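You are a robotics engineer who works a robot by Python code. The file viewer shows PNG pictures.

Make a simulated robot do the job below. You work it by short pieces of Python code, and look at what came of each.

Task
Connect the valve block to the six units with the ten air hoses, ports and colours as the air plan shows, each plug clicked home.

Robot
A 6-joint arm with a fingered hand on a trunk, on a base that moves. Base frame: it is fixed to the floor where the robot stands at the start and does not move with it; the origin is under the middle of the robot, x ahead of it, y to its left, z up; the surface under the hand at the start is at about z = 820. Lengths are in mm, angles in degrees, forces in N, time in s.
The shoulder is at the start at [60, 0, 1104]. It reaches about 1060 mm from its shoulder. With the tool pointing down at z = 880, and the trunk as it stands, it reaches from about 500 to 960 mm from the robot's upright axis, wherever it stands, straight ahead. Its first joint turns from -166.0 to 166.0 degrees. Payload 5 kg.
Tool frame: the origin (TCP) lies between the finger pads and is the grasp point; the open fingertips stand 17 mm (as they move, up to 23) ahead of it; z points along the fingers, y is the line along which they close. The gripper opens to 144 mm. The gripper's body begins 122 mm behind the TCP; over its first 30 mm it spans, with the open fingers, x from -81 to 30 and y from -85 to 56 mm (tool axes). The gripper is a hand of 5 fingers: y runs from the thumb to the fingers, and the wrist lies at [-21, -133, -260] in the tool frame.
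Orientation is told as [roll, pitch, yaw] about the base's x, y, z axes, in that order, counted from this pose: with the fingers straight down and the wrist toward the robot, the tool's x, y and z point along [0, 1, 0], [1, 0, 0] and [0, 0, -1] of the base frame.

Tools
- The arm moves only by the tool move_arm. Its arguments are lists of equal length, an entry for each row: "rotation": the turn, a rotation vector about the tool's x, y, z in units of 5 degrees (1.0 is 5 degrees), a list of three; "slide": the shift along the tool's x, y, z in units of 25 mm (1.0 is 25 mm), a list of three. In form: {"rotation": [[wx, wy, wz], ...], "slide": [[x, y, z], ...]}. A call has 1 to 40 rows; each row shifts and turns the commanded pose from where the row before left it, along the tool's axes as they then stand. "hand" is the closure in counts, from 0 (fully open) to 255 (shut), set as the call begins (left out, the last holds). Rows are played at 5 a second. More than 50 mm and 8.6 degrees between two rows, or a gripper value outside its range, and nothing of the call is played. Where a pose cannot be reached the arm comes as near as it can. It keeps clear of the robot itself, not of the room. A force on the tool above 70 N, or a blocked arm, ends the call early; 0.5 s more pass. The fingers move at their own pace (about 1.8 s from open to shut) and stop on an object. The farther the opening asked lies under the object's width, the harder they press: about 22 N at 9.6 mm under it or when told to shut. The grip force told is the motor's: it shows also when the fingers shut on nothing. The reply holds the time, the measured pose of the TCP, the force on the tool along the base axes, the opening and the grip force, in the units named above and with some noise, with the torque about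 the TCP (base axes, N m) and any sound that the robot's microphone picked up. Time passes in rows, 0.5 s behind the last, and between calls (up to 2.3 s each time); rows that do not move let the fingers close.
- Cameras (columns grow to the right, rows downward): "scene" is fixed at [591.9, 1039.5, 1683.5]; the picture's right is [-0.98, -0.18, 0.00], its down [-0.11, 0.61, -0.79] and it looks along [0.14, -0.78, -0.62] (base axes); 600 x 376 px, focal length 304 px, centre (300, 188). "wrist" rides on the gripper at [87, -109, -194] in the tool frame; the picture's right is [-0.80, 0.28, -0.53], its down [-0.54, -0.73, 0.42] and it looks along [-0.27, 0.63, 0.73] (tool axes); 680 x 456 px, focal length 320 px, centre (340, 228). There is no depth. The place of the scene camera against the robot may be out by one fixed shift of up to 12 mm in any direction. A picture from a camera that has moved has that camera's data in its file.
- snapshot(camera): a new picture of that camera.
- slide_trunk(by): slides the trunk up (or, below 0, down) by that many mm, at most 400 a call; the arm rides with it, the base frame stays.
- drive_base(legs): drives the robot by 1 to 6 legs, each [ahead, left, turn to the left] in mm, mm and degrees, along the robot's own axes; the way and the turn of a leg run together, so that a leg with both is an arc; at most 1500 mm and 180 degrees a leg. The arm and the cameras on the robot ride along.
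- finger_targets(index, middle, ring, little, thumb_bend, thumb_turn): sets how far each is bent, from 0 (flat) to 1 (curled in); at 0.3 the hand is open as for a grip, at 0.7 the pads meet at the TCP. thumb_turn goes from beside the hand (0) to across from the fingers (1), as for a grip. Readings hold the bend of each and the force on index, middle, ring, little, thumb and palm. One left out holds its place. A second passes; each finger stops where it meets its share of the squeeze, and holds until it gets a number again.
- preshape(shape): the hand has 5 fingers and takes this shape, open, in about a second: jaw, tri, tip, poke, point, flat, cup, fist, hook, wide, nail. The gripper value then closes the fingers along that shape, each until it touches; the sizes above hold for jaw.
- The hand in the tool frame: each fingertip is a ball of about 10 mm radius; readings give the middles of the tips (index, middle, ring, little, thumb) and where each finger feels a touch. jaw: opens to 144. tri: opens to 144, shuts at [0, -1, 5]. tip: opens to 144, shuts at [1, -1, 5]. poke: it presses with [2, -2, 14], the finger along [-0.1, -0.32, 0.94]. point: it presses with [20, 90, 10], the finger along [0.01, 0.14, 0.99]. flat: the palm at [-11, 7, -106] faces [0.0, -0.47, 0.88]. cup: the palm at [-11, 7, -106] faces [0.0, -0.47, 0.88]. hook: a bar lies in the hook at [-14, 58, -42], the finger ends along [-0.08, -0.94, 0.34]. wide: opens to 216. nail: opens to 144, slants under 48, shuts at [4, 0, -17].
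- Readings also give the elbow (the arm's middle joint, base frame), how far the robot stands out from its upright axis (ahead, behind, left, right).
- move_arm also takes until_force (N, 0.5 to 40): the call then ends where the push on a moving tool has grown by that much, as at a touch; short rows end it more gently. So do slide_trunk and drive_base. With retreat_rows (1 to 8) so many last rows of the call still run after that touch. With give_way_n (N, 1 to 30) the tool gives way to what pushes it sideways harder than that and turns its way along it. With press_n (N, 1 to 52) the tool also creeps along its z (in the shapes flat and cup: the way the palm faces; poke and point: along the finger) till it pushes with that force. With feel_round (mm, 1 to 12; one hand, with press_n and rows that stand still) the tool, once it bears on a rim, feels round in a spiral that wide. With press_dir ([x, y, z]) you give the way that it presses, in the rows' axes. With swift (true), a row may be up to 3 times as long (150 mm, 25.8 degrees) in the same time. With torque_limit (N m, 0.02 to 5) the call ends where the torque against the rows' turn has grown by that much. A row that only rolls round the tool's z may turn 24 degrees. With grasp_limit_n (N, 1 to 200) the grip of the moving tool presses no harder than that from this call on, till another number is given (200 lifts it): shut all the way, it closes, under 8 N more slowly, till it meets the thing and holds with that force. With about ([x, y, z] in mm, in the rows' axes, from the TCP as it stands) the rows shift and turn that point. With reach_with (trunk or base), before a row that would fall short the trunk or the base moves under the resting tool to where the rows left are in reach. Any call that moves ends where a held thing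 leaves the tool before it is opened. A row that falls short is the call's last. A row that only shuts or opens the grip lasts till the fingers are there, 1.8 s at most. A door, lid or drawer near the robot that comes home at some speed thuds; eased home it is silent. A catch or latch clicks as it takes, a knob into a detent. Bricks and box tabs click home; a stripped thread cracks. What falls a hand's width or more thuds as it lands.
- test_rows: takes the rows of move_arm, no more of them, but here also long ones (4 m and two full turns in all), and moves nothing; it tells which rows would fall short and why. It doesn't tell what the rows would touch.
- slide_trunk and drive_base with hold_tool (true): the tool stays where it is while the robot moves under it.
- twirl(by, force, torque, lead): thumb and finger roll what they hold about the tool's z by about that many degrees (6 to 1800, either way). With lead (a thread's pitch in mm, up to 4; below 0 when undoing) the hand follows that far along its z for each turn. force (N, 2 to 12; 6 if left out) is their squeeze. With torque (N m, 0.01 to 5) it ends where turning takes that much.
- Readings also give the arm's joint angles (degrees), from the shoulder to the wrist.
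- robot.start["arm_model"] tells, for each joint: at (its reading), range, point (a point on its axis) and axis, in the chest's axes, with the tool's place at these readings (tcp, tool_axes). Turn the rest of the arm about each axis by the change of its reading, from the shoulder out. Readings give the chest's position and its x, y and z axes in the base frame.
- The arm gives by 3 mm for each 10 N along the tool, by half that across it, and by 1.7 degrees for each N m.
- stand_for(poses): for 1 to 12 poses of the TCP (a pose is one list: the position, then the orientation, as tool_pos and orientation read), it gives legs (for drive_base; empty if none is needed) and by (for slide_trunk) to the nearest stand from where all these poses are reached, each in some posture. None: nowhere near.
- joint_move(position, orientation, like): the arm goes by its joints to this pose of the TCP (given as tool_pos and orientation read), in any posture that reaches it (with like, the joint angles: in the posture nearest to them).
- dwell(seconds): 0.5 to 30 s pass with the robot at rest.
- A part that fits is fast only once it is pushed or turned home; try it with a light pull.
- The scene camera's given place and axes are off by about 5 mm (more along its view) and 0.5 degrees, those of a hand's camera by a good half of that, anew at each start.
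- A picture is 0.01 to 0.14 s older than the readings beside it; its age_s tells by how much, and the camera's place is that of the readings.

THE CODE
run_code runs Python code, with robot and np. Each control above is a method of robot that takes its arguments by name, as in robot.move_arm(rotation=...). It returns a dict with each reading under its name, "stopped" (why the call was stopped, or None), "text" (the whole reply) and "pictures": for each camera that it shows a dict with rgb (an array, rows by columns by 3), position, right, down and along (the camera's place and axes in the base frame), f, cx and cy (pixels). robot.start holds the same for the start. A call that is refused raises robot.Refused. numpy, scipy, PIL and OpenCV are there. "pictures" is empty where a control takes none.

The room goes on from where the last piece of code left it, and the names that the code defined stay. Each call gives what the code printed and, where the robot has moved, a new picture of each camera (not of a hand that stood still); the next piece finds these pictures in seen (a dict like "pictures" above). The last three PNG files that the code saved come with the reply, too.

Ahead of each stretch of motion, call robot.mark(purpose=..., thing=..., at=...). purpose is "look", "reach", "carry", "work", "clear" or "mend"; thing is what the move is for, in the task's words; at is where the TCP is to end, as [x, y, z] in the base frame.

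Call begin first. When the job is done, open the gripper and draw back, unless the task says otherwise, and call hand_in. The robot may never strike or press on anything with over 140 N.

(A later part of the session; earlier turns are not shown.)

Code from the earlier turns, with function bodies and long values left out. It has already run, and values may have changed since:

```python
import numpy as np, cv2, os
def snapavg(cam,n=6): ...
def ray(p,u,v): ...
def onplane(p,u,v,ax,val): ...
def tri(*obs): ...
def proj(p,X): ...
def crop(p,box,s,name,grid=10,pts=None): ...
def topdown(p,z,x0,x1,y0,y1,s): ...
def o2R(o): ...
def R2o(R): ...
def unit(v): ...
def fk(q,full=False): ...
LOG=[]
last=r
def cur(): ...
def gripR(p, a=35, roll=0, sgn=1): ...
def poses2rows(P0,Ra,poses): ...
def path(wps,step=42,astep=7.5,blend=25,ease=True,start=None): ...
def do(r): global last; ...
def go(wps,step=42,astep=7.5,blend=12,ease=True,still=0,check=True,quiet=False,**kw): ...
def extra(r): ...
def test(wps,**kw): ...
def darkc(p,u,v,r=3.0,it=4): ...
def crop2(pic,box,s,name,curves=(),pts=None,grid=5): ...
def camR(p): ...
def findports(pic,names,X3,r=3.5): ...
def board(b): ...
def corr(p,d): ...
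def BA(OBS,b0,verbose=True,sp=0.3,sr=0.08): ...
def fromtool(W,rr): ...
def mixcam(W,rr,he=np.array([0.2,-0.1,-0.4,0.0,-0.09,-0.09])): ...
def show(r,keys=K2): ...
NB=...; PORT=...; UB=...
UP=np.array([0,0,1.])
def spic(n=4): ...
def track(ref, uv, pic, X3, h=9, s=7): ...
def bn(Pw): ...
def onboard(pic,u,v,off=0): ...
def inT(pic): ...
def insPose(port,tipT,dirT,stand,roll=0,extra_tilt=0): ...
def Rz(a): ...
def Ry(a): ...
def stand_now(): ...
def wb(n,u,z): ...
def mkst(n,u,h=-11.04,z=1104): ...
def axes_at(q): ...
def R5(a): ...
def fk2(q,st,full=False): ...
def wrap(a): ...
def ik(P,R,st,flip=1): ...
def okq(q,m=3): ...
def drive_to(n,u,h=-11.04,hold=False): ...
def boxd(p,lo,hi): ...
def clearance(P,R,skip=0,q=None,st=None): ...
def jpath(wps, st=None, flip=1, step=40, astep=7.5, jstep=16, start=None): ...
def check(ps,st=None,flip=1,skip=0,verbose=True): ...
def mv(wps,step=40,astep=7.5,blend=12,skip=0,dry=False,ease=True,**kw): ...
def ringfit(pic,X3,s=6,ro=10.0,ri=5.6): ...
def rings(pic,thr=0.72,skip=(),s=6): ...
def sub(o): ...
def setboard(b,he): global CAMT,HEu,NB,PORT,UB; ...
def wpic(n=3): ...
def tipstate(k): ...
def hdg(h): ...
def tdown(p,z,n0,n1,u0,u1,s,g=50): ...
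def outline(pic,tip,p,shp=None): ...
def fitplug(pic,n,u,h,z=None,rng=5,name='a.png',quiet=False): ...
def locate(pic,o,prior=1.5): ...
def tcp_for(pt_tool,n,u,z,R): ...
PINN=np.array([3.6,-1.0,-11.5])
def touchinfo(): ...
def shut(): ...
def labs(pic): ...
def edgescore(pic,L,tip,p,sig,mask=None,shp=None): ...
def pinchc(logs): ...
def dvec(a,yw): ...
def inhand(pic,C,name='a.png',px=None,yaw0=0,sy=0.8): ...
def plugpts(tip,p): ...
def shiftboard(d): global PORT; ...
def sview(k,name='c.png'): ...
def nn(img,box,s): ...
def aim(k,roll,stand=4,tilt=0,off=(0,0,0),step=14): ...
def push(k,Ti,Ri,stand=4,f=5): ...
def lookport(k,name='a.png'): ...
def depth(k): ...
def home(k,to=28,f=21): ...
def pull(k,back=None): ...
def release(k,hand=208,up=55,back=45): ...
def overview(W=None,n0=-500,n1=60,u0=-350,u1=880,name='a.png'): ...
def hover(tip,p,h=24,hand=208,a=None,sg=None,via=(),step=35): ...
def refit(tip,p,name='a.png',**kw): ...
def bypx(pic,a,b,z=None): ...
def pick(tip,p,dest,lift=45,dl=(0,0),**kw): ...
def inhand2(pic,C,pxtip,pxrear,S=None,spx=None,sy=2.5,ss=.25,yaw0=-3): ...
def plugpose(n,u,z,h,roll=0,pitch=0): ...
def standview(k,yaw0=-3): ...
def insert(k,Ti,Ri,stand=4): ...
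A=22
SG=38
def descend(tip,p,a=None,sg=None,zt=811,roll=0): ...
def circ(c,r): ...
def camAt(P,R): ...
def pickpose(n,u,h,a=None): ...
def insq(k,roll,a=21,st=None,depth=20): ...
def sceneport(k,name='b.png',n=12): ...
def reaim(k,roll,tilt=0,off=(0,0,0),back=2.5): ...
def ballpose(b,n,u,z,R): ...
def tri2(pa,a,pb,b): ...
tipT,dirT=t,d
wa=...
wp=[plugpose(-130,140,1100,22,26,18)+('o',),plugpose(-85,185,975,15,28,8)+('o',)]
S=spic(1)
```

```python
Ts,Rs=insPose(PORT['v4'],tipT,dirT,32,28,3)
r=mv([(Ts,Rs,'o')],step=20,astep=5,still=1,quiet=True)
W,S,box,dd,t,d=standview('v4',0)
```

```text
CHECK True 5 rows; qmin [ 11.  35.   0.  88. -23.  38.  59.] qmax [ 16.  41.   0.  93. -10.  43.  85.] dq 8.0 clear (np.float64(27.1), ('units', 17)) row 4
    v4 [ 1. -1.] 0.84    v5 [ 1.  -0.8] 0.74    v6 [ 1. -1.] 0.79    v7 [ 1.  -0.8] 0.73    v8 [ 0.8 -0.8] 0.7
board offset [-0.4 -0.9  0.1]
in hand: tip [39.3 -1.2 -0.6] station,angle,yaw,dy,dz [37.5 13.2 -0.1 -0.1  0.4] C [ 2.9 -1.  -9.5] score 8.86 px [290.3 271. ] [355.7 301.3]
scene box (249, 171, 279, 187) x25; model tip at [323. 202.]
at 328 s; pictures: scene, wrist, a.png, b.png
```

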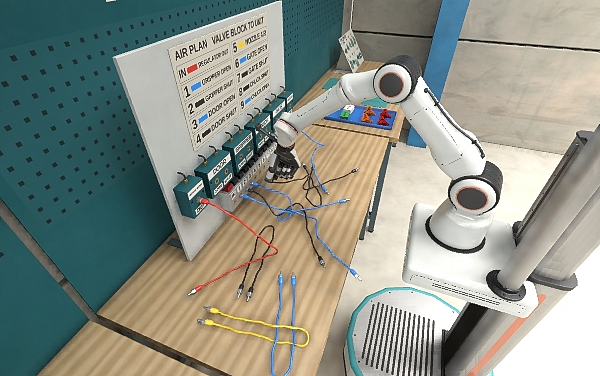

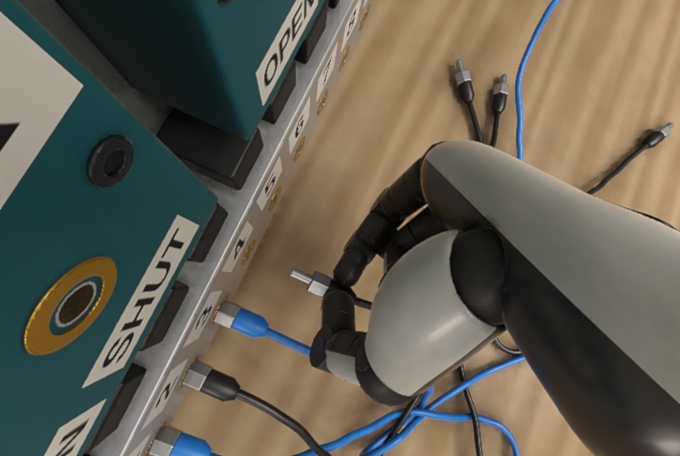

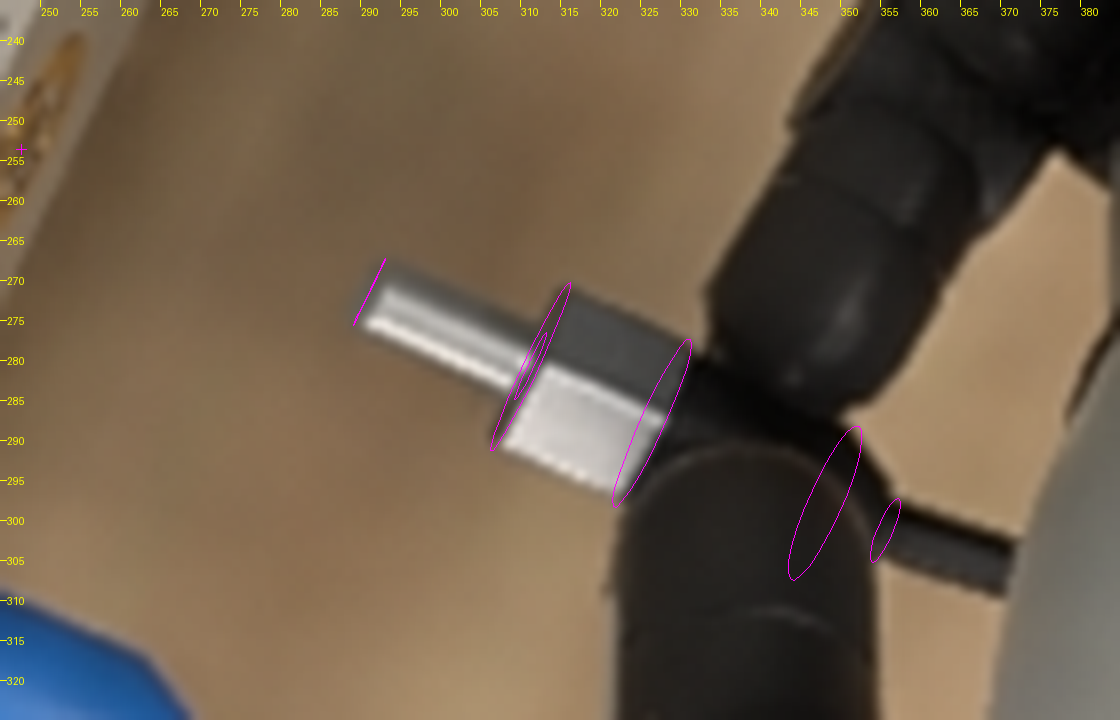

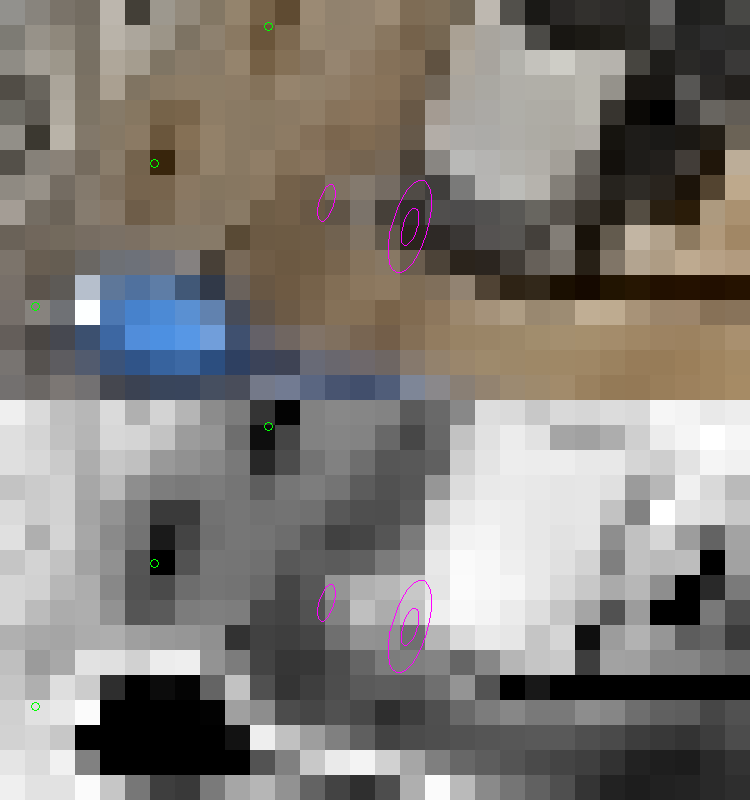

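```python
tipT,dirT=t,dvec(14,0)
Ti,Ri=aim('v4',28,4,1.0,off=(-0.5,-0.8,0.5))
ok=insert('v4',Ti,Ri); print(ok)
if ok: ok=pull('v4')
```

```text
clear at depth (np.float64(6.2), ('block', 3))
   tip [-5.1  1.2  2. ] F [-0.4 -0.3 -0.4]
clock: 330.6 | tool_pos: [917.5, 84.4, 907.3] | orientation: [14.7, 28.3, -101.1] | force: [0.1, 0.4, 0.3] | wrist_torque: [-0.01, 0.01, -0.02] | grip_width: 4.5 | gripper_force: 15.3 | finger forces: [14.6, 0.0, 0.1, 0.0, 14.4, 0.0] | fingertips: [[4.8, 12.4, -15.6], [-12.2, -2.3, -82.8], [-35.9, -4.7, -93.1], [-52.8, -6.7, -100.9], [2.9, -15.7, -17.2]] | touch: [[3.8, 6.1, -9.8], None, None, None, [2.6, -7.7, -9.8]]
   >> stopped in row 5: the force on the tool changed by as much as was asked; the commanded pose now lies on the row's line, as far along as the tool got
   tip [ 1.6 -0.2  1.1] F [0.  0.4 0.3]
NOT IN
False
at 331 s; pictures: scene, wrist
```

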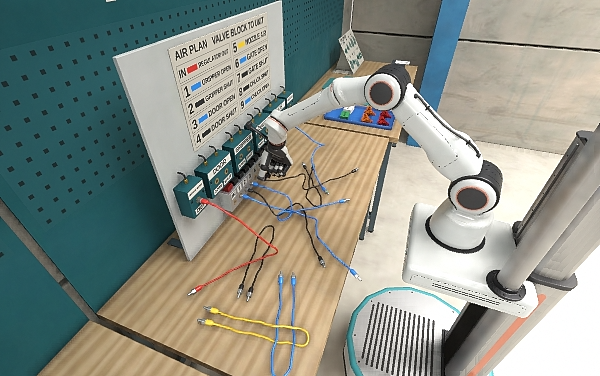

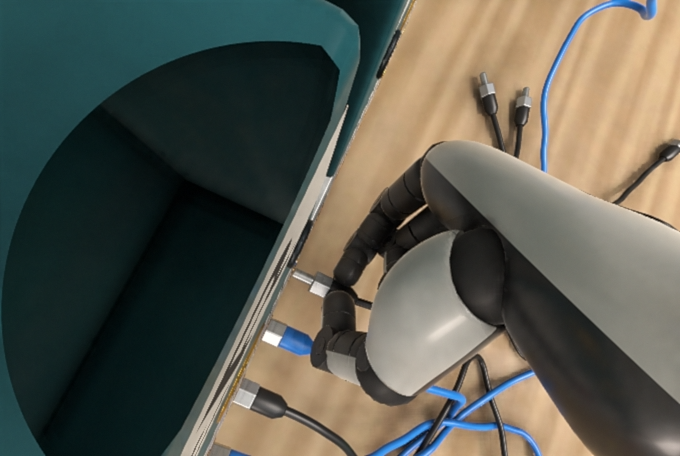

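```python
W=lookport('v4'); S=sceneport('v4')
P,R=cur()
r=go([(P-3*NB-0.8*UP,R),(P-3.5*NB-2.1*UP,R)],step=3.5,blend=0,ease=False,quiet=True); tipstate('v4')
P,R=cur(); e=PORT['v4']-0.3*UB-0.8*UP-(P+R@tipT); e-=NB*(e@NB); print(e.round(1))
r=go([(P+.5*e+2*NB,R),(P+.5*e+16*NB,R)],step=3,blend=0,ease=False,until_force=6); tipstate('v4')
if depth('v4')>5:
    ok=home('v4')
    if ok: ok=pull('v4')
```

```text
tip [-1.3 -0.7 -1.7] F [0.8 0.2 0.2]
[0.1 0.4 0.9]
clock: 333.3 | tool_pos: [926.0, 82.4, 905.0] | orientation: [14.7, 28.3, -101.1] | force: [-1.4, 0.2, 1.0] | wrist_torque: [-0.03, 0.0, 0.05] | grip_width: 5.0 | gripper_force: 22.4 | finger forces: [20.3, 0.1, 0.0, 0.0, 19.9, 0.0] | fingertips: [[4.8, 12.4, -15.6], [-11.9, -2.7, -82.3], [-35.9, -4.7, -93.1], [-52.8, -6.7, -100.9], [2.7, -15.5, -17.6]] | touch: [[4.9, 5.2, -9.0], None, None, None, [4.5, -8.1, -9.0]]
   >> stopped in row 6: the force on the tool changed by as much as was asked; the commanded pose now lies on the row's line, as far along as the tool got
   tip [10.4 -0.6 -1.2] F [-1.4 -0.1  1. ]
clock: 335.3 | tool_pos: [938.7, 79.5, 905.2] | orientation: [14.5, 28.3, -101.4] | force: [-16.2, 4.0, 4.8] | wrist_torque: [0.0, -0.12, -0.12] | grip_width: 5.1 | gripper_force: 22.2 | finger forces: [22.6, 0.1, 0.0, 0.0, 25.2, 0.0] | fingertips: [[3.9, 13.2, -15.2], [-11.7, -2.9, -84.2], [-36.4, -6.4, -93.3], [-53.1, -8.0, -101.5], [-0.8, -15.9, -17.8]] | touch: [[1.5, 6.1, -8.5], None, None, None, [-2.6, -7.2, -10.2]]
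   >> heard: snap
   tip [23.4 -1.2 -1.1] F [-16.7   0.9   4.8]
   tip [20.3 -0.4 -0. ] F [ 5.2 -1.1 -0.8]
   pull holds 5.2
at 336 s; pictures: scene, wrist, a.png, b.png
```

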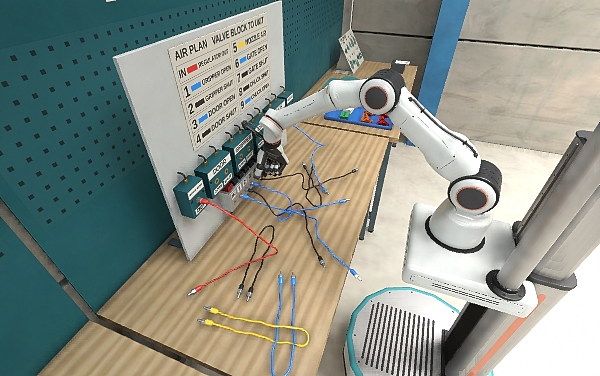

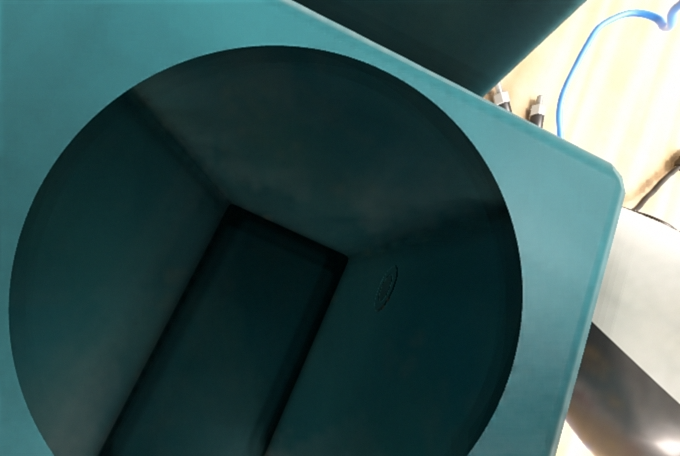

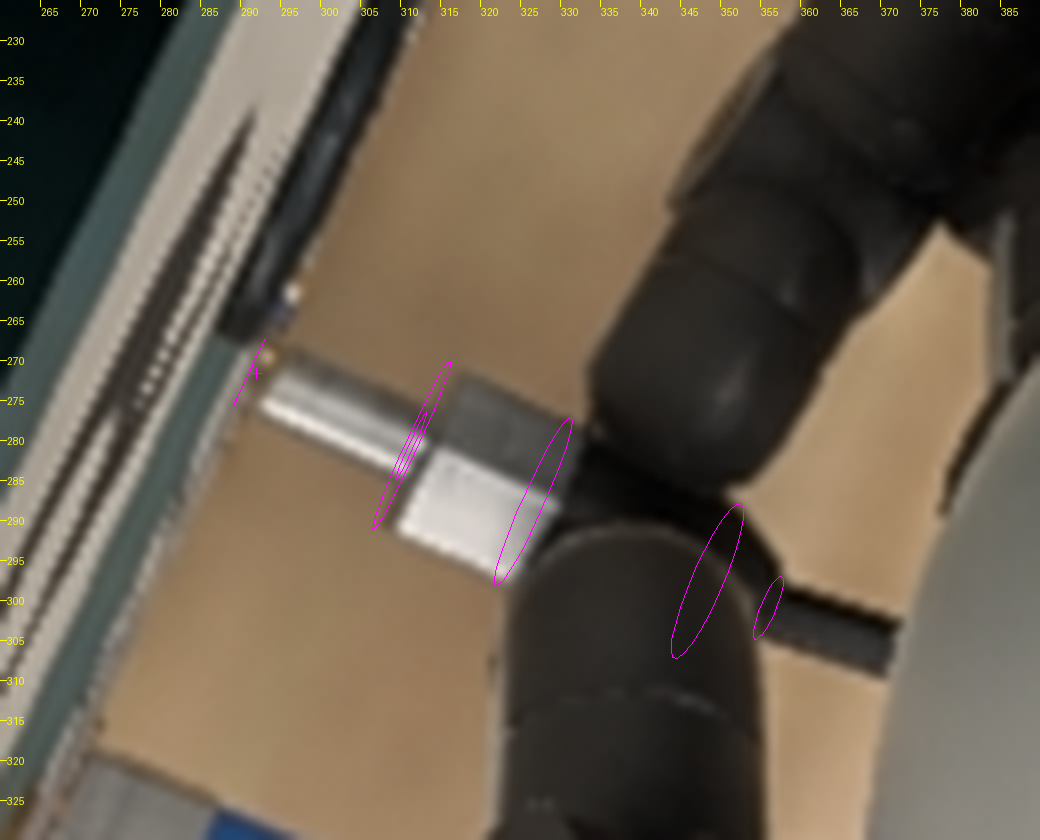

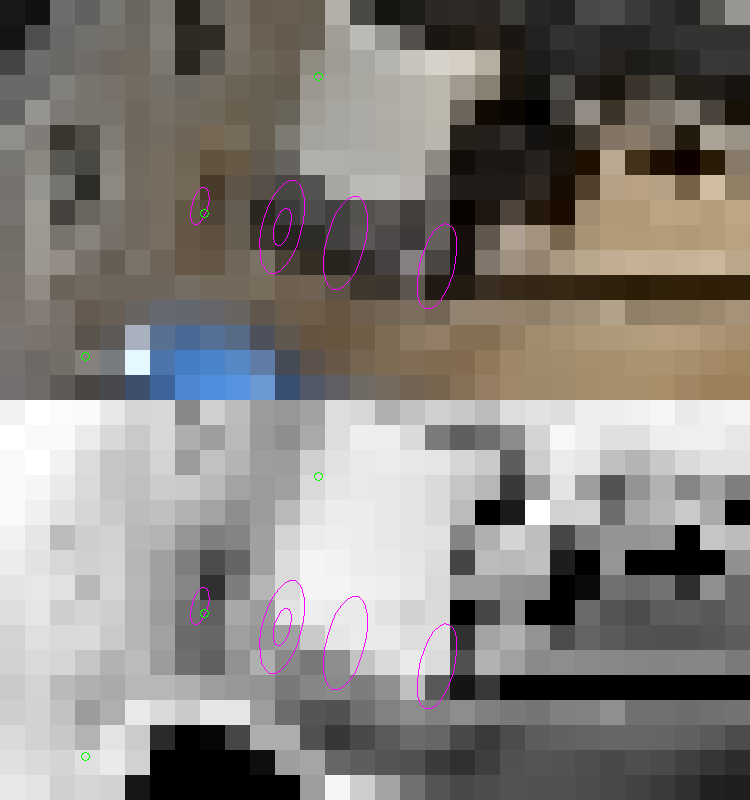

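```python
def push(k,Ti,Ri,stand=4,f=5):
    P,R=cur(); e=(Ti+Ri@tipT)-(P+R@tipT); e=e-NB*(e@NB); e=e*min(1,2.4/np.linalg.norm(e))*.85
    r=go([(P+e+1.5*NB,R),(P+e+(stand+13)*NB,R)],step=3,blend=0,ease=False,until_force=f); tipstate(k); return r
for a in(10,13,16,20,25):
    print(a,[(roll,)+tuple(clearance(*insq('vIN',roll,a),2)) for roll in(-15,-35,-40,-45,-50,-55)])
for (n,u,z) in [(-815,520,1172),(-815,480,1172),(-815,440,1172),(-815,400,1172),(-815,330,1172),(-815,440,1104)]:
    st=mkst(n,u,z=z); print((n,u,z))
    for k,(P_,R_) in {'red':pickpose(-30,700,45),'IN':insq('vIN',-45,13),'IN18':insq('vIN',-45,20),'L':pickpose(-365,110,-150),'doO':insq('doO',0,13),'K3':pickpose(-375,460,135)}.items():
        q=ik(P_,R_,st); print('    ',k,None if q is None else q.round(0),'' if okq(q,2) and q[5]>12 else 'XX')
```

```text
10 [(-15, np.float64(-18.0), ('units', 17)), (-35, np.float64(-9.7), ('units', 17)), (-40, np.float64(-0.6), ('board', 17)), (-45, np.float64(-0.6), ('board', 17)), (-50, np.float64(-0.6), ('board', 17)), (-55, np.float64(-0.6), ('board', 17))]
13 [(-15, np.float64(-18.0), ('units', 17)), (-35, np.float64(-11.8), ('units', 17)), (-40, np.float64(6.8), ('units', 17)), (-45, np.float64(6.5), ('block', 3)), (-50, np.float64(5.8), ('block', 3)), (-55, np.float64(5.2), ('block', 3))]
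16 [(-15, np.float64(-18.0), ('units', 17)), (-35, np.float64(-13.4), ('units', 17)), (-40, np.float64(5.4), ('units', 17)), (-45, np.float64(7.0), ('block', 3)), (-50, np.float64(6.3), ('block', 3)), (-55, np.float64(5.7), ('block', 3))]
20 [(-15, np.float64(-18.0), ('units', 17)), (-35, np.float64(-14.9), ('units', 17)), (-40, np.float64(4.2), ('units', 17)), (-45, np.float64(7.5), ('block', 3)), (-50, np.float64(6.9), ('block', 3)), (-55, np.float64(6.4), ('block', 3))]
25 [(-15, np.float64(-2.1), ('units', 17)), (-35, np.float64(-1.9), ('units', 17)), (-40, np.float64(8.9), ('units', 17)), (-45, np.float64(8.2), ('block', 3)), (-50, np.float64(7.6), ('block', 3)), (-55, np.float64(7.1), ('block', 3))]
(-815, 520, 1172)
     red [-19.  52.   0.  93. -98.  28. 147.] 
     IN [ -10.   72.    0.   62. -117.  102.  112.] 
     IN18 [ -10.   69.    0.   71. -121.   98.  123.] 
     L [ 39.  77.   0.  42. -50. 129. 162.] 
     doO [ -6.  42.   0.  69. -65.  80.  93.] 
     K3 [  33.   41.    0.  117.   40.   60. -135.] 
(-815, 480, 1172)
     red [-23.  53.   0.  90. -92.  30. 143.] 
     IN [ -13.   73.    0.   60. -116.  105.  109.] 
     IN18 [ -13.   70.    0.   68. -119.  101.  121.] 
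     L [ 36.  71.   0.  54. -43. 120. 170.] XX
     doO [ -9.  43.   0.  67. -65.  83.  94.] 
     K3 [  28.   39.    0.  121.   46.   57. -135.] 
(-815, 440, 1172)
     red [-26.  55.   0.  86. -87.  33. 138.] 
     IN [ -17.   75.    0.   56. -116.  109.  105.] 
     IN18 [ -17.   71.    0.   65. -118.  104.  118.] 
     L [ 34.  67.   0.  62. -38. 114. 176.] XX
     doO [-13.  44.   0.  65. -66.  86.  95.] 
     K3 [  23.   38.    0.  124.   53.   54. -136.] 
(-815, 400, 1172)
     red [-29.  57.   0.  81. -82.  36. 134.] 
     IN [ -20.   78.    0.   51. -116.  113.  101.] 
     IN18 [ -20.   73.    0.   61. -117.  107.  114.] 
     L [  31.   63.    0.   69.  -33.  109. -179.] XX
     doO [-16.  46.   0.  62. -67.  90.  95.] 
     K3 [  18.   37.    0.  127.   59.   52. -136.] 
(-815, 330, 1172)
     red [-35.  62.   0.  71. -75.  43. 126.] 
     IN [ -25.   85.    0.   37. -118.  122.   91.] 
     IN18 [ -25.   78.    0.   51. -117.  114.  106.] 
     L [  25.   58.    0.   79.  -26.  102. -172.] XX
     doO [-21.  51.   0.  53. -69.  98.  93.] 
     K3 [   8.   36.    0.  129.   71.   48. -137.] 
(-815, 440, 1104)
     red [-26.  47.   0.  88. -79.  35. 128.] 
     IN [ -17.   67.    0.   61. -116.  110.  102.] 
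     IN18 [ -17.   63.    0.   70. -118.  104.  114.] 
     L [ 34.  59.   0.  65. -41. 120. 173.] XX
     doO [-13.  42.   0.  59. -68.  94.  86.] 
     K3 [  23.   27.    0.  127.   45.   59. -127.]
at 336 s; pictures: none, as the robot has not moved
```

```python
wp=release('v4',up=50,back=60)
COL='red'
S=spic(6); tip,p=fitplug(S,-30,700,45,name=None)
Rg=gripR(p,A); T=tip-SG*p-Rg@PINN
robot.mark(purpose='reach',thing='red hose plug',at=T.round().tolist())
w=wp+[(wb(-170,330,1090),gripR(hdg(15),18,18),'o'),(wb(-170,560,1130),gripR(hdg(30),18,8),'o'),(wb(-90,690,1020),gripR(hdg(42),20,2),'o'),(T+[0,0,60],Rg,'o'),(T+[0,0,26],Rg)]
r=mv(w,still=1,quiet=True)
W,tip,p=refit(tip,p,rng=10)
```

```text
open 10.6 [0.1, 0.0, 0.0, 0.0, 0.0, 0.1] [-0.4, 0.4, -0.7]
plug middle n,u,heading [-40.2 694.8  44.8] score 13.56
CHECK True 24 rows; qmin [-37.   9.   0.  76. -75.  43.  78.] qmax [ 13.  58.   0. 108. -23.  66. 126.] dq 8.0 clear (np.float64(18.5), ('block', 1)) row 0
plug middle n,u,heading [-46.8 695.6  39.4] score 9.78
at 343 s; pictures: scene, wrist, a.png
```

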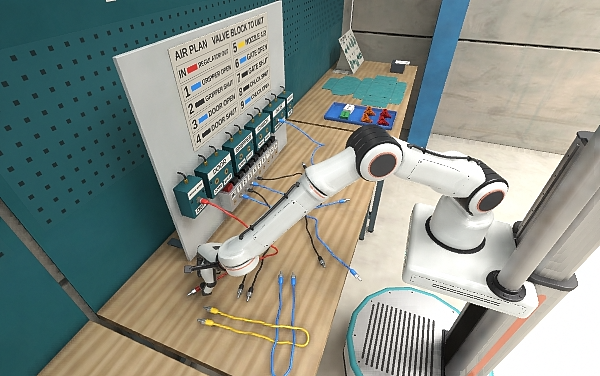

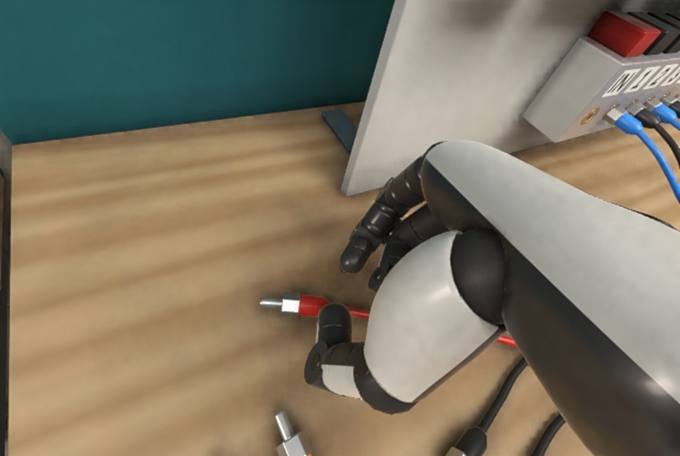

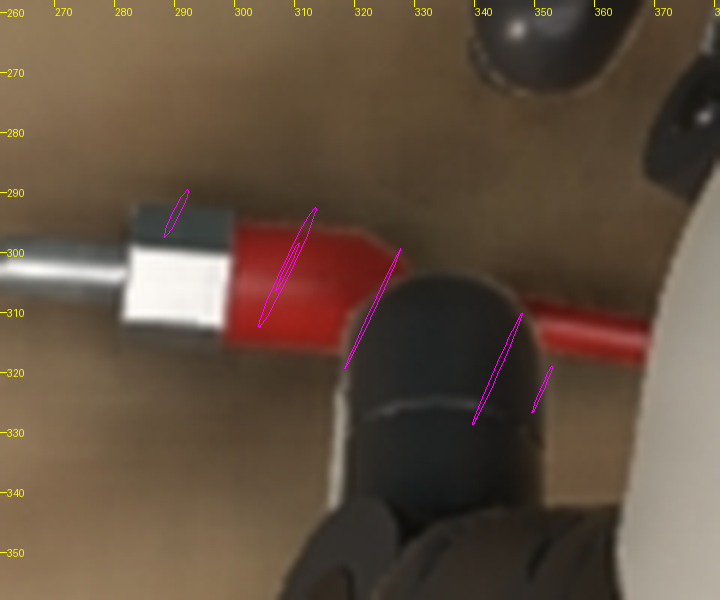

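```python
tip,p=bypx(W,(260,302.3),(332,308.5)); W,tip,p=refit(tip,p,rng=2.5)
P,R=cur(); print(bn(P),last['force'])
Rg=gripR(p,A); T=tip-SG*p-Rg@PINN; print(ik(T,Rg,stand_now()).round(0),clearance(T,Rg,6))
```

```text
by pixels: middle [-37.5 711.6 827.5] heading 61.5 len 52.9
plug middle n,u,heading [-36.3 711.5  63. ] score 14.34
[-46.32 684.62 837.  ] [0.3, 0.4, -0.8]
[-31.  59.   0.  78. -82.  24. 127.] (np.float64(16.2), ('table', 8))
at 343 s; pictures: a.png
```

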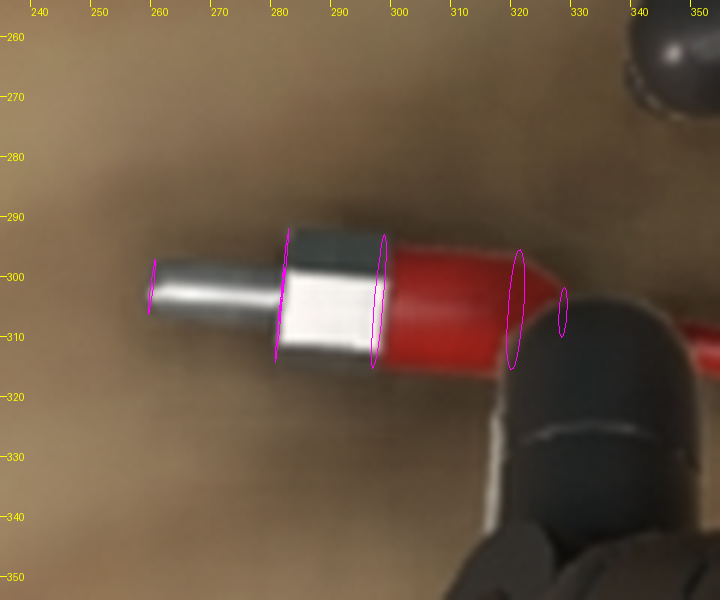

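```python
r=go([(T+[0,0,21],Rg)],step=12,astep=6,blend=0,still=1,quiet=True)
W,tip,p=refit(tip,p,rng=5)
```

```text
plug middle n,u,heading [-37.1 711.3  63.7] score 12.12
at 345 s; pictures: scene, wrist, a.png
```

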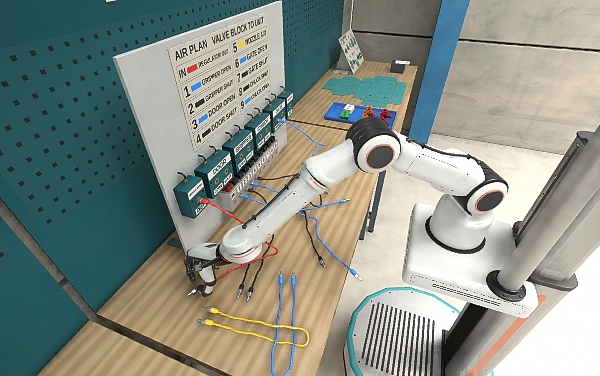

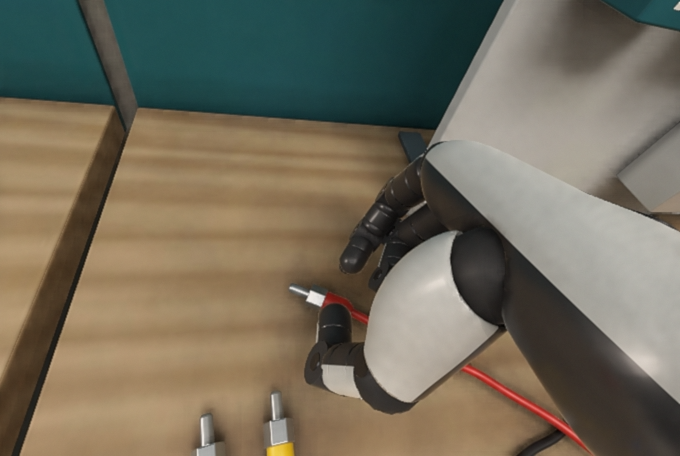

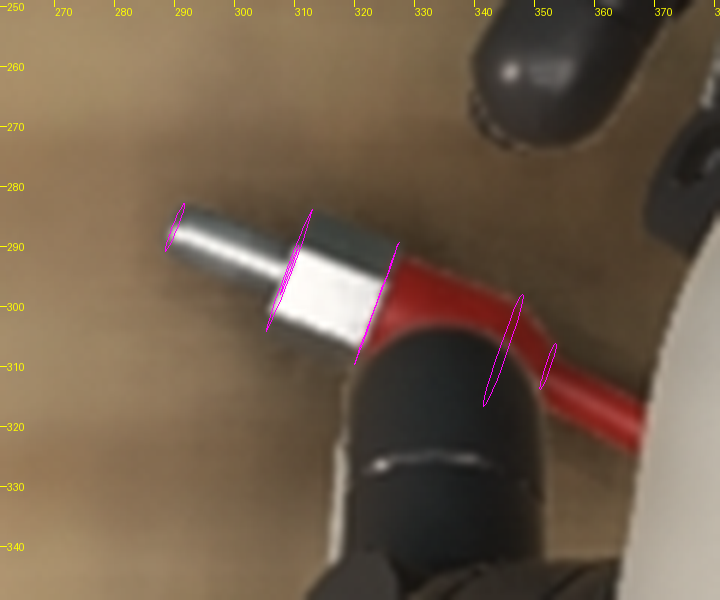

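```python
r=pick(tip,p,'vIN',lift=45,dl=(-10,-15))
W=wpic(); t,d=inhand(W,pinchc(LOG[-1:]),yaw0=0); tipT,dirT=t,d
a0=np.degrees(np.arctan2(d[2],d[0]))
Ts,Rs=insPose(PORT['vIN'],tipT,dirT,32,-46,max(0,15-a0))
wp=[plugpose(-85,590,905,40,-25,8)+('o',),plugpose(-95,460,918,15,-44,6)+('o',),(Ts,Rs,'o')]
print(mv(wp,step=28,astep=6,dry=True))
```

```text
clock: 347.1 | tool_pos: [1005.1, 564.4, 813.1] | orientation: [21.9, 0.1, -37.1] | force: [0.6, 0.6, 1.0] | wrist_torque: [0.0, 0.0, -0.03] | grip_width: 27.4 | gripper_force: 0.0 | finger forces: [0.7, 0.0, 0.1, 0.0, 0.0, 0.1] | fingertips: [[4.5, 24.4, -16.8], [-11.8, -4.6, -67.5], [-36.8, -10.3, -79.6], [-51.5, -12.3, -87.7], [2.5, -24.2, -18.4]] | touch: [[-2.7, 17.5, -7.5], None, None, None, None]
   >> stopped in row 5: the force on the tool changed by as much as was asked; the commanded pose now lies on the row's line, as far along as the tool got
   touch at [[-28.0, 689.0, 819.0], None, None, None, None]
clock: 349.2 | tool_pos: [1005.8, 564.2, 813.8] | orientation: [21.9, 0.1, -37.1] | force: [-0.9, -1.7, 3.3] | mean force: [-0.39, -0.26, 1.8] | wrist_torque: [-0.01, 0.02, -0.03] | grip_width: 10.1 | gripper_force: 17.3 | finger forces: [9.8, 0.1, 0.0, 0.1, 10.5, 0.1] | fingertips: [[5.4, 13.3, -15.7], [-12.2, -4.0, -82.3], [-35.1, -8.7, -91.8], [-52.0, -7.8, -98.0], [3.2, -16.6, -18.7]] | touch: [[4.5, 5.7, -15.5], None, None, None, [3.8, -9.3, -16.6]]
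   touch at [[-36.0, 697.0, 830.0], None, None, None, [-50.0, 703.0, 831.0]]
clock: 350.9 | tool_pos: [990.4, 551.2, 857.9] | orientation: [21.9, 0.0, -37.1] | force: [0.0, -1.7, -0.1] | wrist_torque: [-0.01, -0.02, 0.01] | grip_width: 9.5 | gripper_force: 10.4 | finger forces: [8.2, 0.1, 0.0, 0.1, 8.4, 0.0] | fingertips: [[3.1, 13.1, -16.5], [-11.3, -2.8, -83.4], [-36.4, -6.0, -93.2], [-53.2, -8.1, -101.3], [2.7, -17.5, -18.5]] | touch: [[4.3, 6.6, -15.8], None, None, None, [3.1, -8.7, -17.9]]
in hand: tip [38.8 -1.3  1.6] station,angle,yaw,dy,dz [39.7 27.3 -0.1 -0.1  0.3] C [  3.7  -1.  -16.8] score 10.34 px [289.5 272.6] [359.2 295.1]
CHECK True 17 rows; qmin [ -37.   50.    0.   75. -126.   27.  125.] qmax [-27.  68.   0. 100. -82. 110. 165.] dq 8.0 clear (np.float64(44.9), ('table', 1)) row 0
True
at 351 s; pictures: scene, wrist, a.png
```

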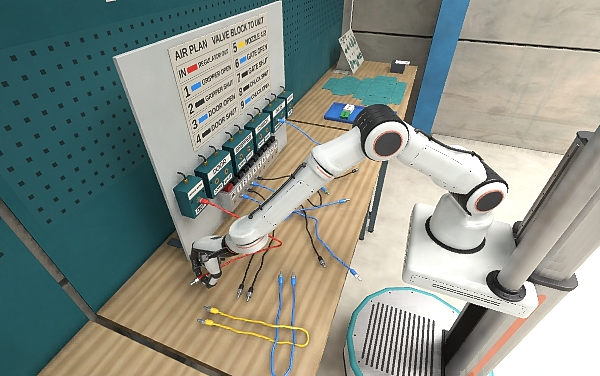

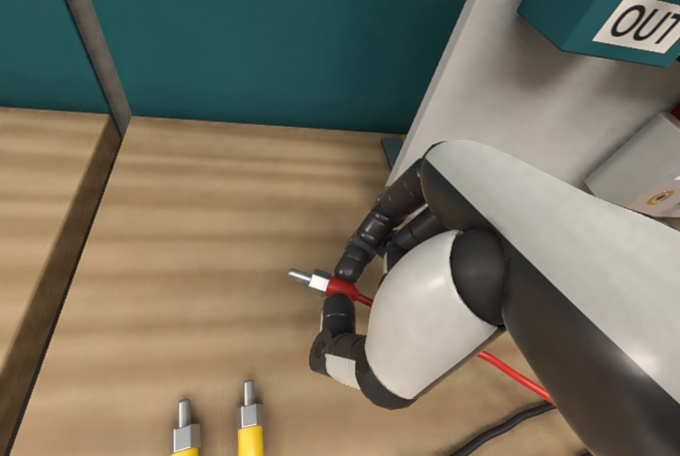

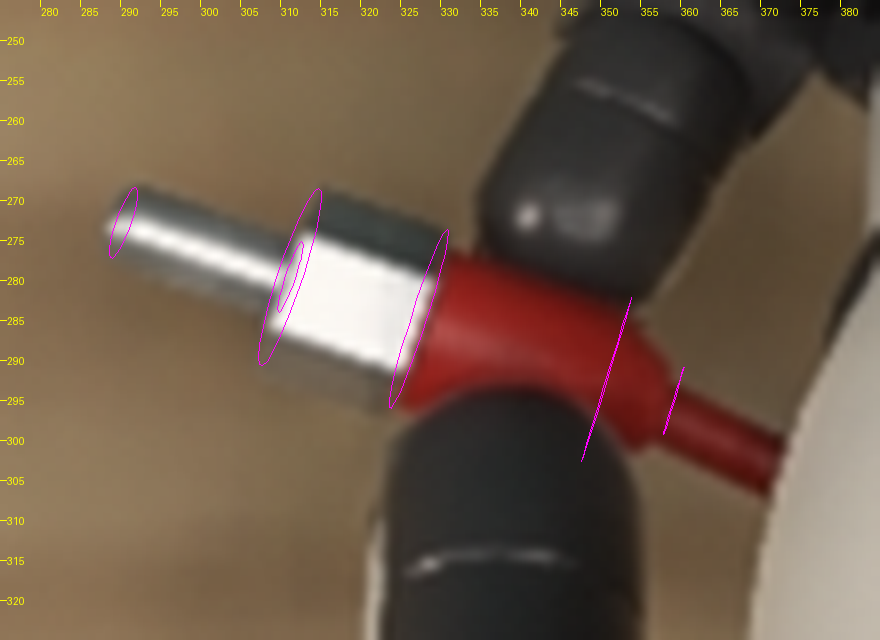

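```python
t,d=inhand(W,pinchc(LOG[-1:]),yaw0=-2.5,name=None); tipT,dirT=t,d
Ts,Rs=insPose(PORT['vIN'],tipT,dirT,32,-46,0)
wp=[plugpose(-85,590,905,40,-25,6)+('o',),plugpose(-95,460,918,15,-44,3)+('o',),(Ts,Rs,'o')]
r=mv(wp,step=26,astep=6,still=1)
W,S,box,dd,t,d=standview('vIN',-2.5)
```

```text
in hand: tip [39.9 -2.9 -1.1] station,angle,yaw,dy,dz [39.5 22.9 -2.5 -0.2  0.4] C [  3.7  -1.  -16.8] score 10.37 px [289.  272.5] [359.3 295.3]
CHECK True 17 rows; qmin [ -38.   50.    0.   69. -119.   27.  120.] qmax [-27.  71.   0.  97. -82. 115. 155.] dq 7.0 clear (np.float64(45.0), ('table', 1)) row 0
clock: 354.7 | tool_pos: [915.6, 238.8, 905.7] | orientation: [25.4, -45.8, -104.5] | force: [0.1, -1.0, -0.1] | wrist_torque: [0.01, 0.0, 0.01] | grip_width: 8.5 | gripper_force: 9.7 | finger forces: [9.6, 0.0, 0.0, 0.0, 9.7, 0.0] | fingertips: [[5.9, 12.7, -15.7], [-11.5, -3.2, -83.3], [-36.4, -6.0, -93.2], [-52.8, -7.1, -101.3], [4.3, -17.9, -18.0]] | touch: [[5.2, 6.4, -15.7], None, None, None, [5.4, -9.0, -18.2]]
    vIN [-1.   0.5] 0.82    v8 [6.  4.5] 0.68    v9 [3.2 6. ] 0.77    grO [-0.8 -0.2] 0.77    grS [-0.8  0. ] 0.72    chO [-0.5 -0.2] 0.75    gaS [-1.5 -4.8] 0.81
board offset [ 0.4  0.9 -0.3]
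in hand: tip [43.7 -3.3 -8.1] station,angle,yaw,dy,dz [39.5 12.  -2.5 -0.3  0.6] C [  5.3  -1.3 -17. ] score 10.07 px [288.3 266.6] [356.3 295.9]
scene box (228, 196, 258, 212) x25; model tip at [315. 201.]
at 355 s; pictures: scene, wrist, a.png, b.png
```

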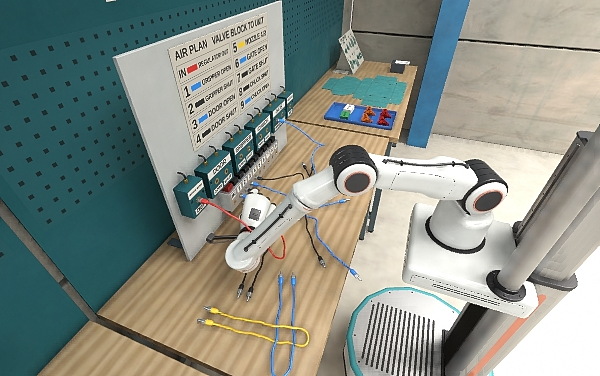

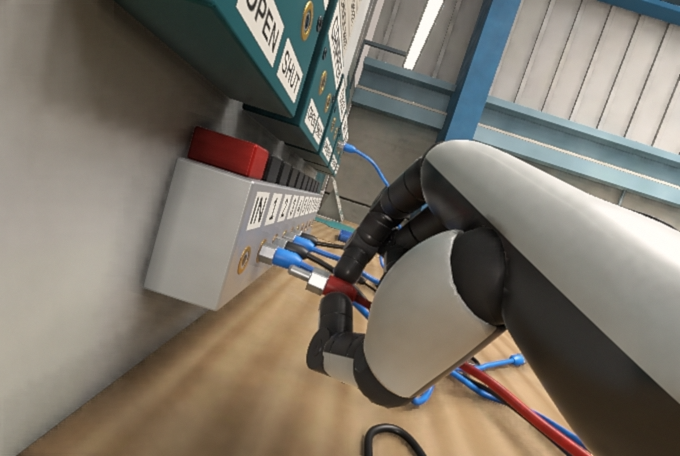

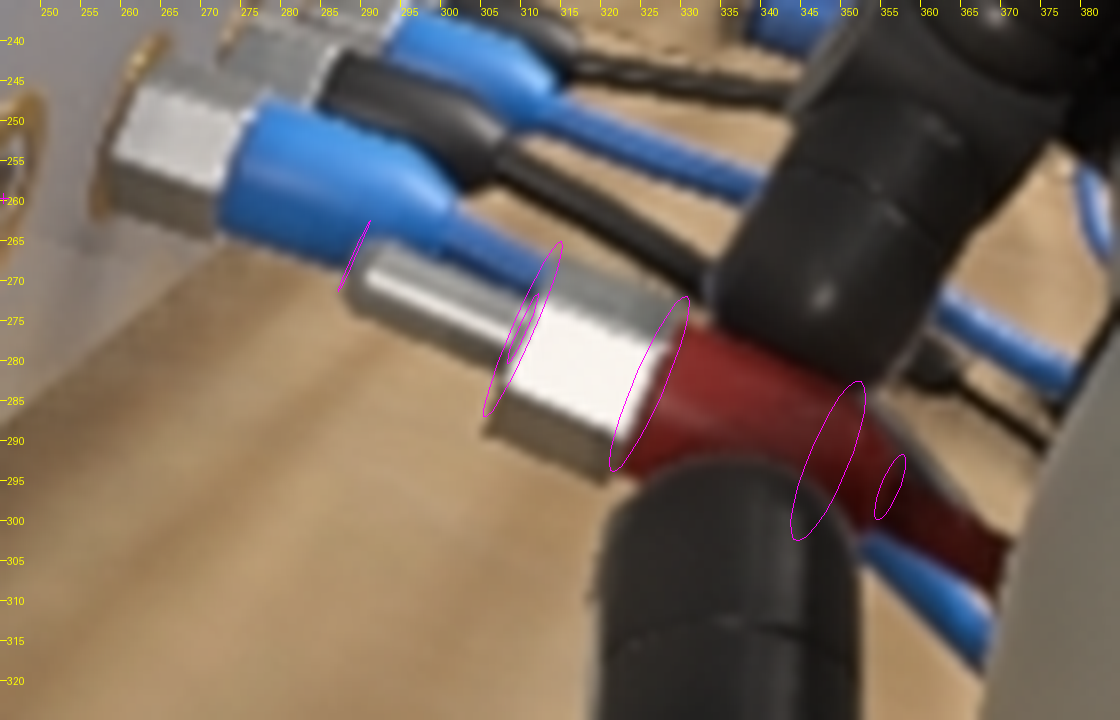

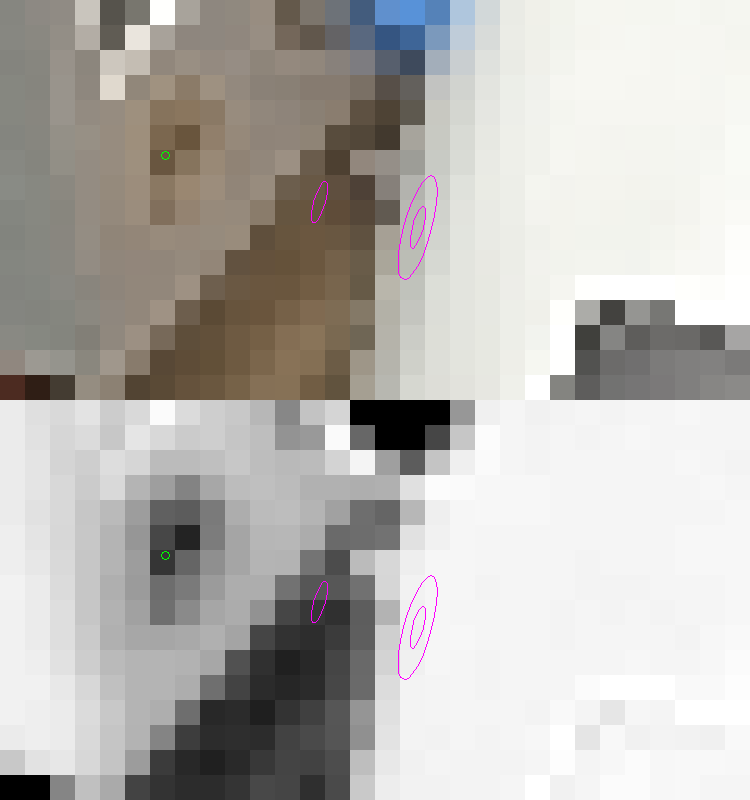

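```python
C=pinchc(LOG[-3:][-1:])
t,d=inhand2(W,C,np.array([289.2,269.3]),np.array([357.5,297.0]),yaw0=-2.5)
t,d=inhand2(W,C,np.array([289.2,269.3]),np.array([357.5,297.0]),S,[(242.5,203.44)],yaw0=-2.5)
crop2(inT(W),(235,235,385,325),8,'a.png',plugpts(t,d)+[ (W['R'].T@(circ(PORT['vIN'],r_)-W['P']).T).T for r_ in(10,3.3)],grid=5)
```

```text
in hand: tip [41.9 -3.5 -6.1] station,angle,yaw,dy,dz [38.2 15.2 -2.4 -0.6  0.9] res [ 0.1 -0.   0.3 -0.3  0.  -0.8  0.7]
in hand: tip [40.5 -0.4 -0.6] station,angle,yaw,dy,dz [38.9 22.9  1.9 -0.4  1.4] res [ 0.1 -0.   0.1 -0.6  1.8 -0.5  1.2 -1.1]
at 355 s; pictures: a.png
```

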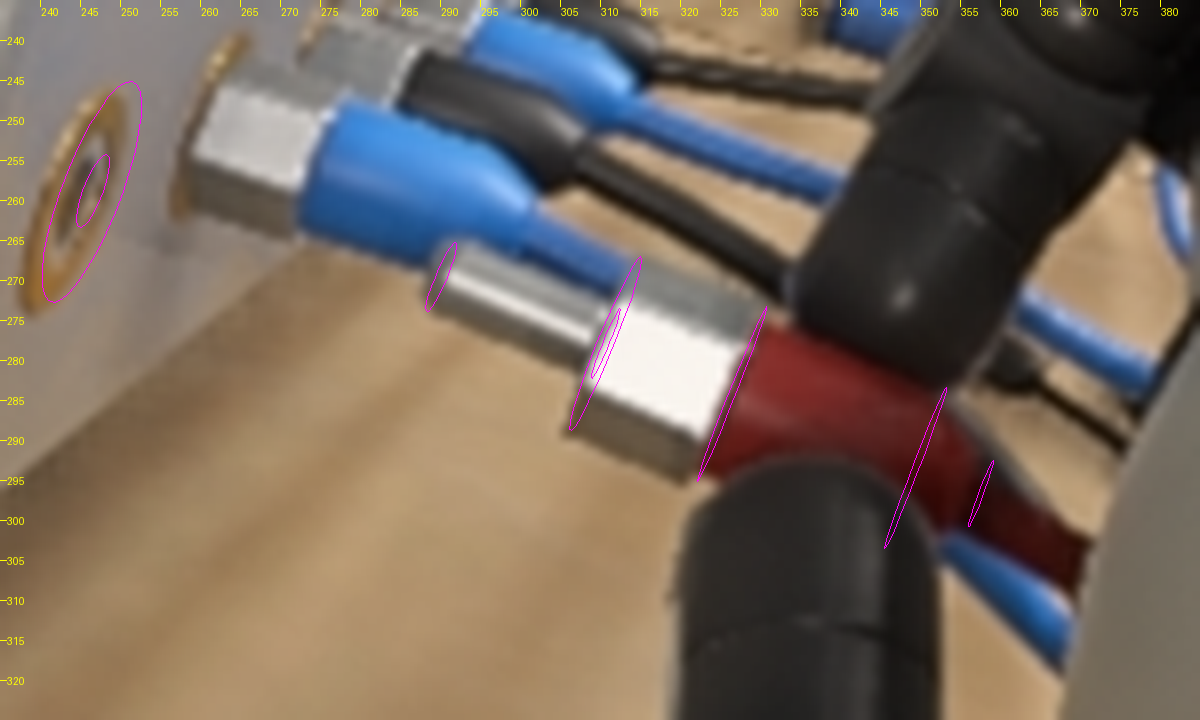

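```python
t,d=inhand2(W,C,np.array([289.2,269.5]),np.array([357.5,297.0]),S,[(242.5,203.44)],yaw0=-1.5,ss=.33)
tipT,dirT=t,d
Ti,Ri=aim('vIN',-46,4,0,off=(1.0,0.3,-0.3))
r=push('vIN',Ti,Ri,4,5)
W=lookport('vIN')
```

```text
in hand: tip [40.5 -0.6 -0.8] station,angle,yaw,dy,dz [38.8 22.8  1.6 -0.4  1.3] res [ 0.1 -0.   0.1 -0.5  1.2 -0.6  1.1 -1. ]
clear at depth (np.float64(9.3), ('block', 2))
   tip [-1.9  0.5 -0.9] F [ 0.3 -0.6  0. ]
clock: 357.9 | tool_pos: [952.5, 230.9, 905.3] | orientation: [21.3, -46.5, -98.6] | force: [2.7, -0.6, 0.3] | wrist_torque: [-0.01, 0.01, -0.06] | grip_width: 8.5 | gripper_force: 15.1 | finger forces: [13.2, 0.1, 0.1, 0.0, 13.6, 0.0] | fingertips: [[4.1, 12.8, -16.0], [-11.5, -3.2, -83.3], [-36.4, -6.0, -93.2], [-52.8, -7.1, -101.3], [3.7, -16.5, -17.7]] | touch: [[4.8, 6.4, -15.8], None, None, None, [3.9, -8.4, -18.5]]
   >> stopped in row 6: the force on the tool changed by as much as was asked; the commanded pose now lies on the row's line, as far along as the tool got
   tip [ 7.4 -0.1 -0.6] F [ 2.8 -0.1  0.3]
at 358 s; pictures: scene, wrist, a.png
```

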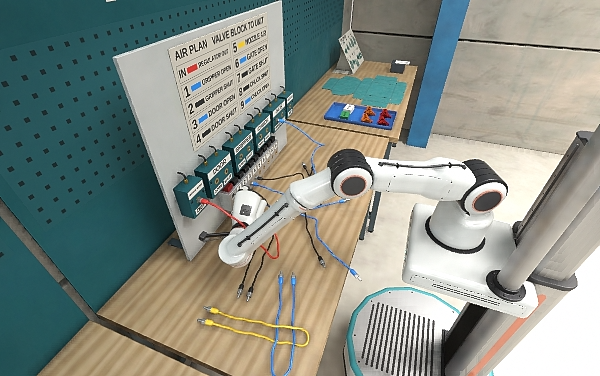

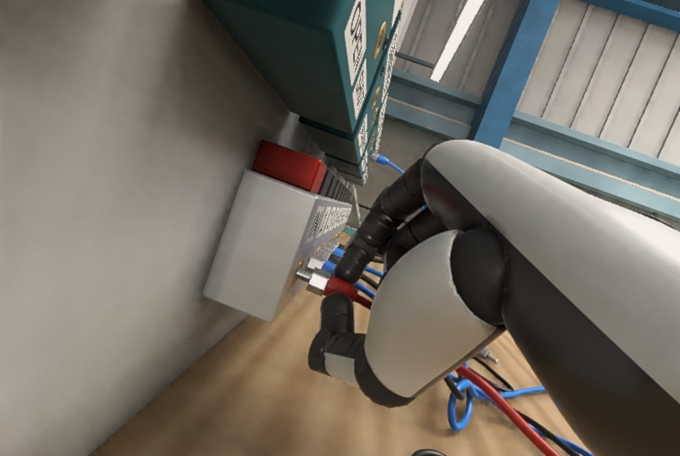

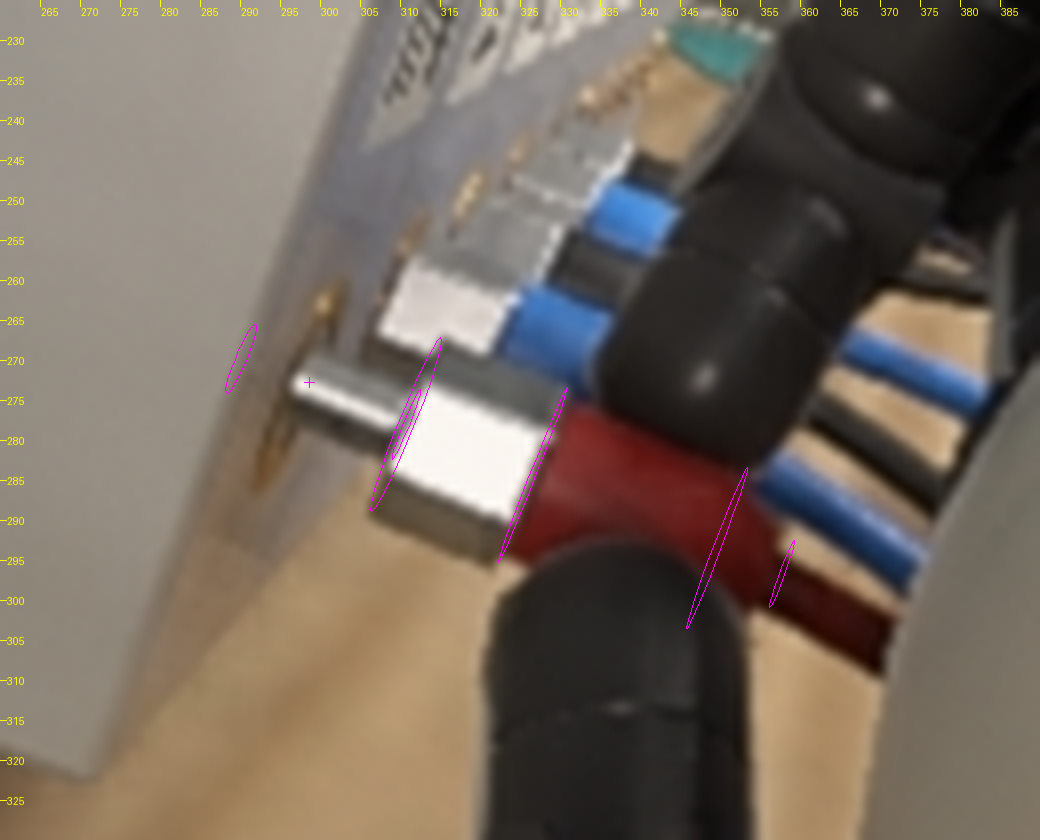

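```python
ok=home('vIN',to=29); print(ok)
W=lookport('vIN')
if ok: ok=pull('vIN')
```

```text
clock: 360.4 | tool_pos: [964.9, 229.8, 905.1] | orientation: [21.4, -46.5, -98.6] | force: [1.9, 3.0, 0.1] | wrist_torque: [-0.08, -0.01, -0.04] | grip_width: 8.5 | gripper_force: 22.7 | finger forces: [19.7, 0.0, 0.1, 0.1, 21.9, 0.1] | fingertips: [[4.1, 12.8, -16.0], [-11.5, -3.2, -83.3], [-36.4, -6.0, -93.2], [-52.8, -7.1, -101.3], [0.5, -16.1, -18.8]] | touch: [[5.0, 6.9, -16.1], None, None, None, [1.0, -8.1, -20.0]]
   >> stopped in row 10: the force on the tool changed by as much as was asked; the commanded pose now lies on the row's line, as far along as the tool got
   tip [19.8  1.2 -0.7] F [1.3 3.3 0.1]
False
at 360 s; pictures: scene, wrist, a.png
```

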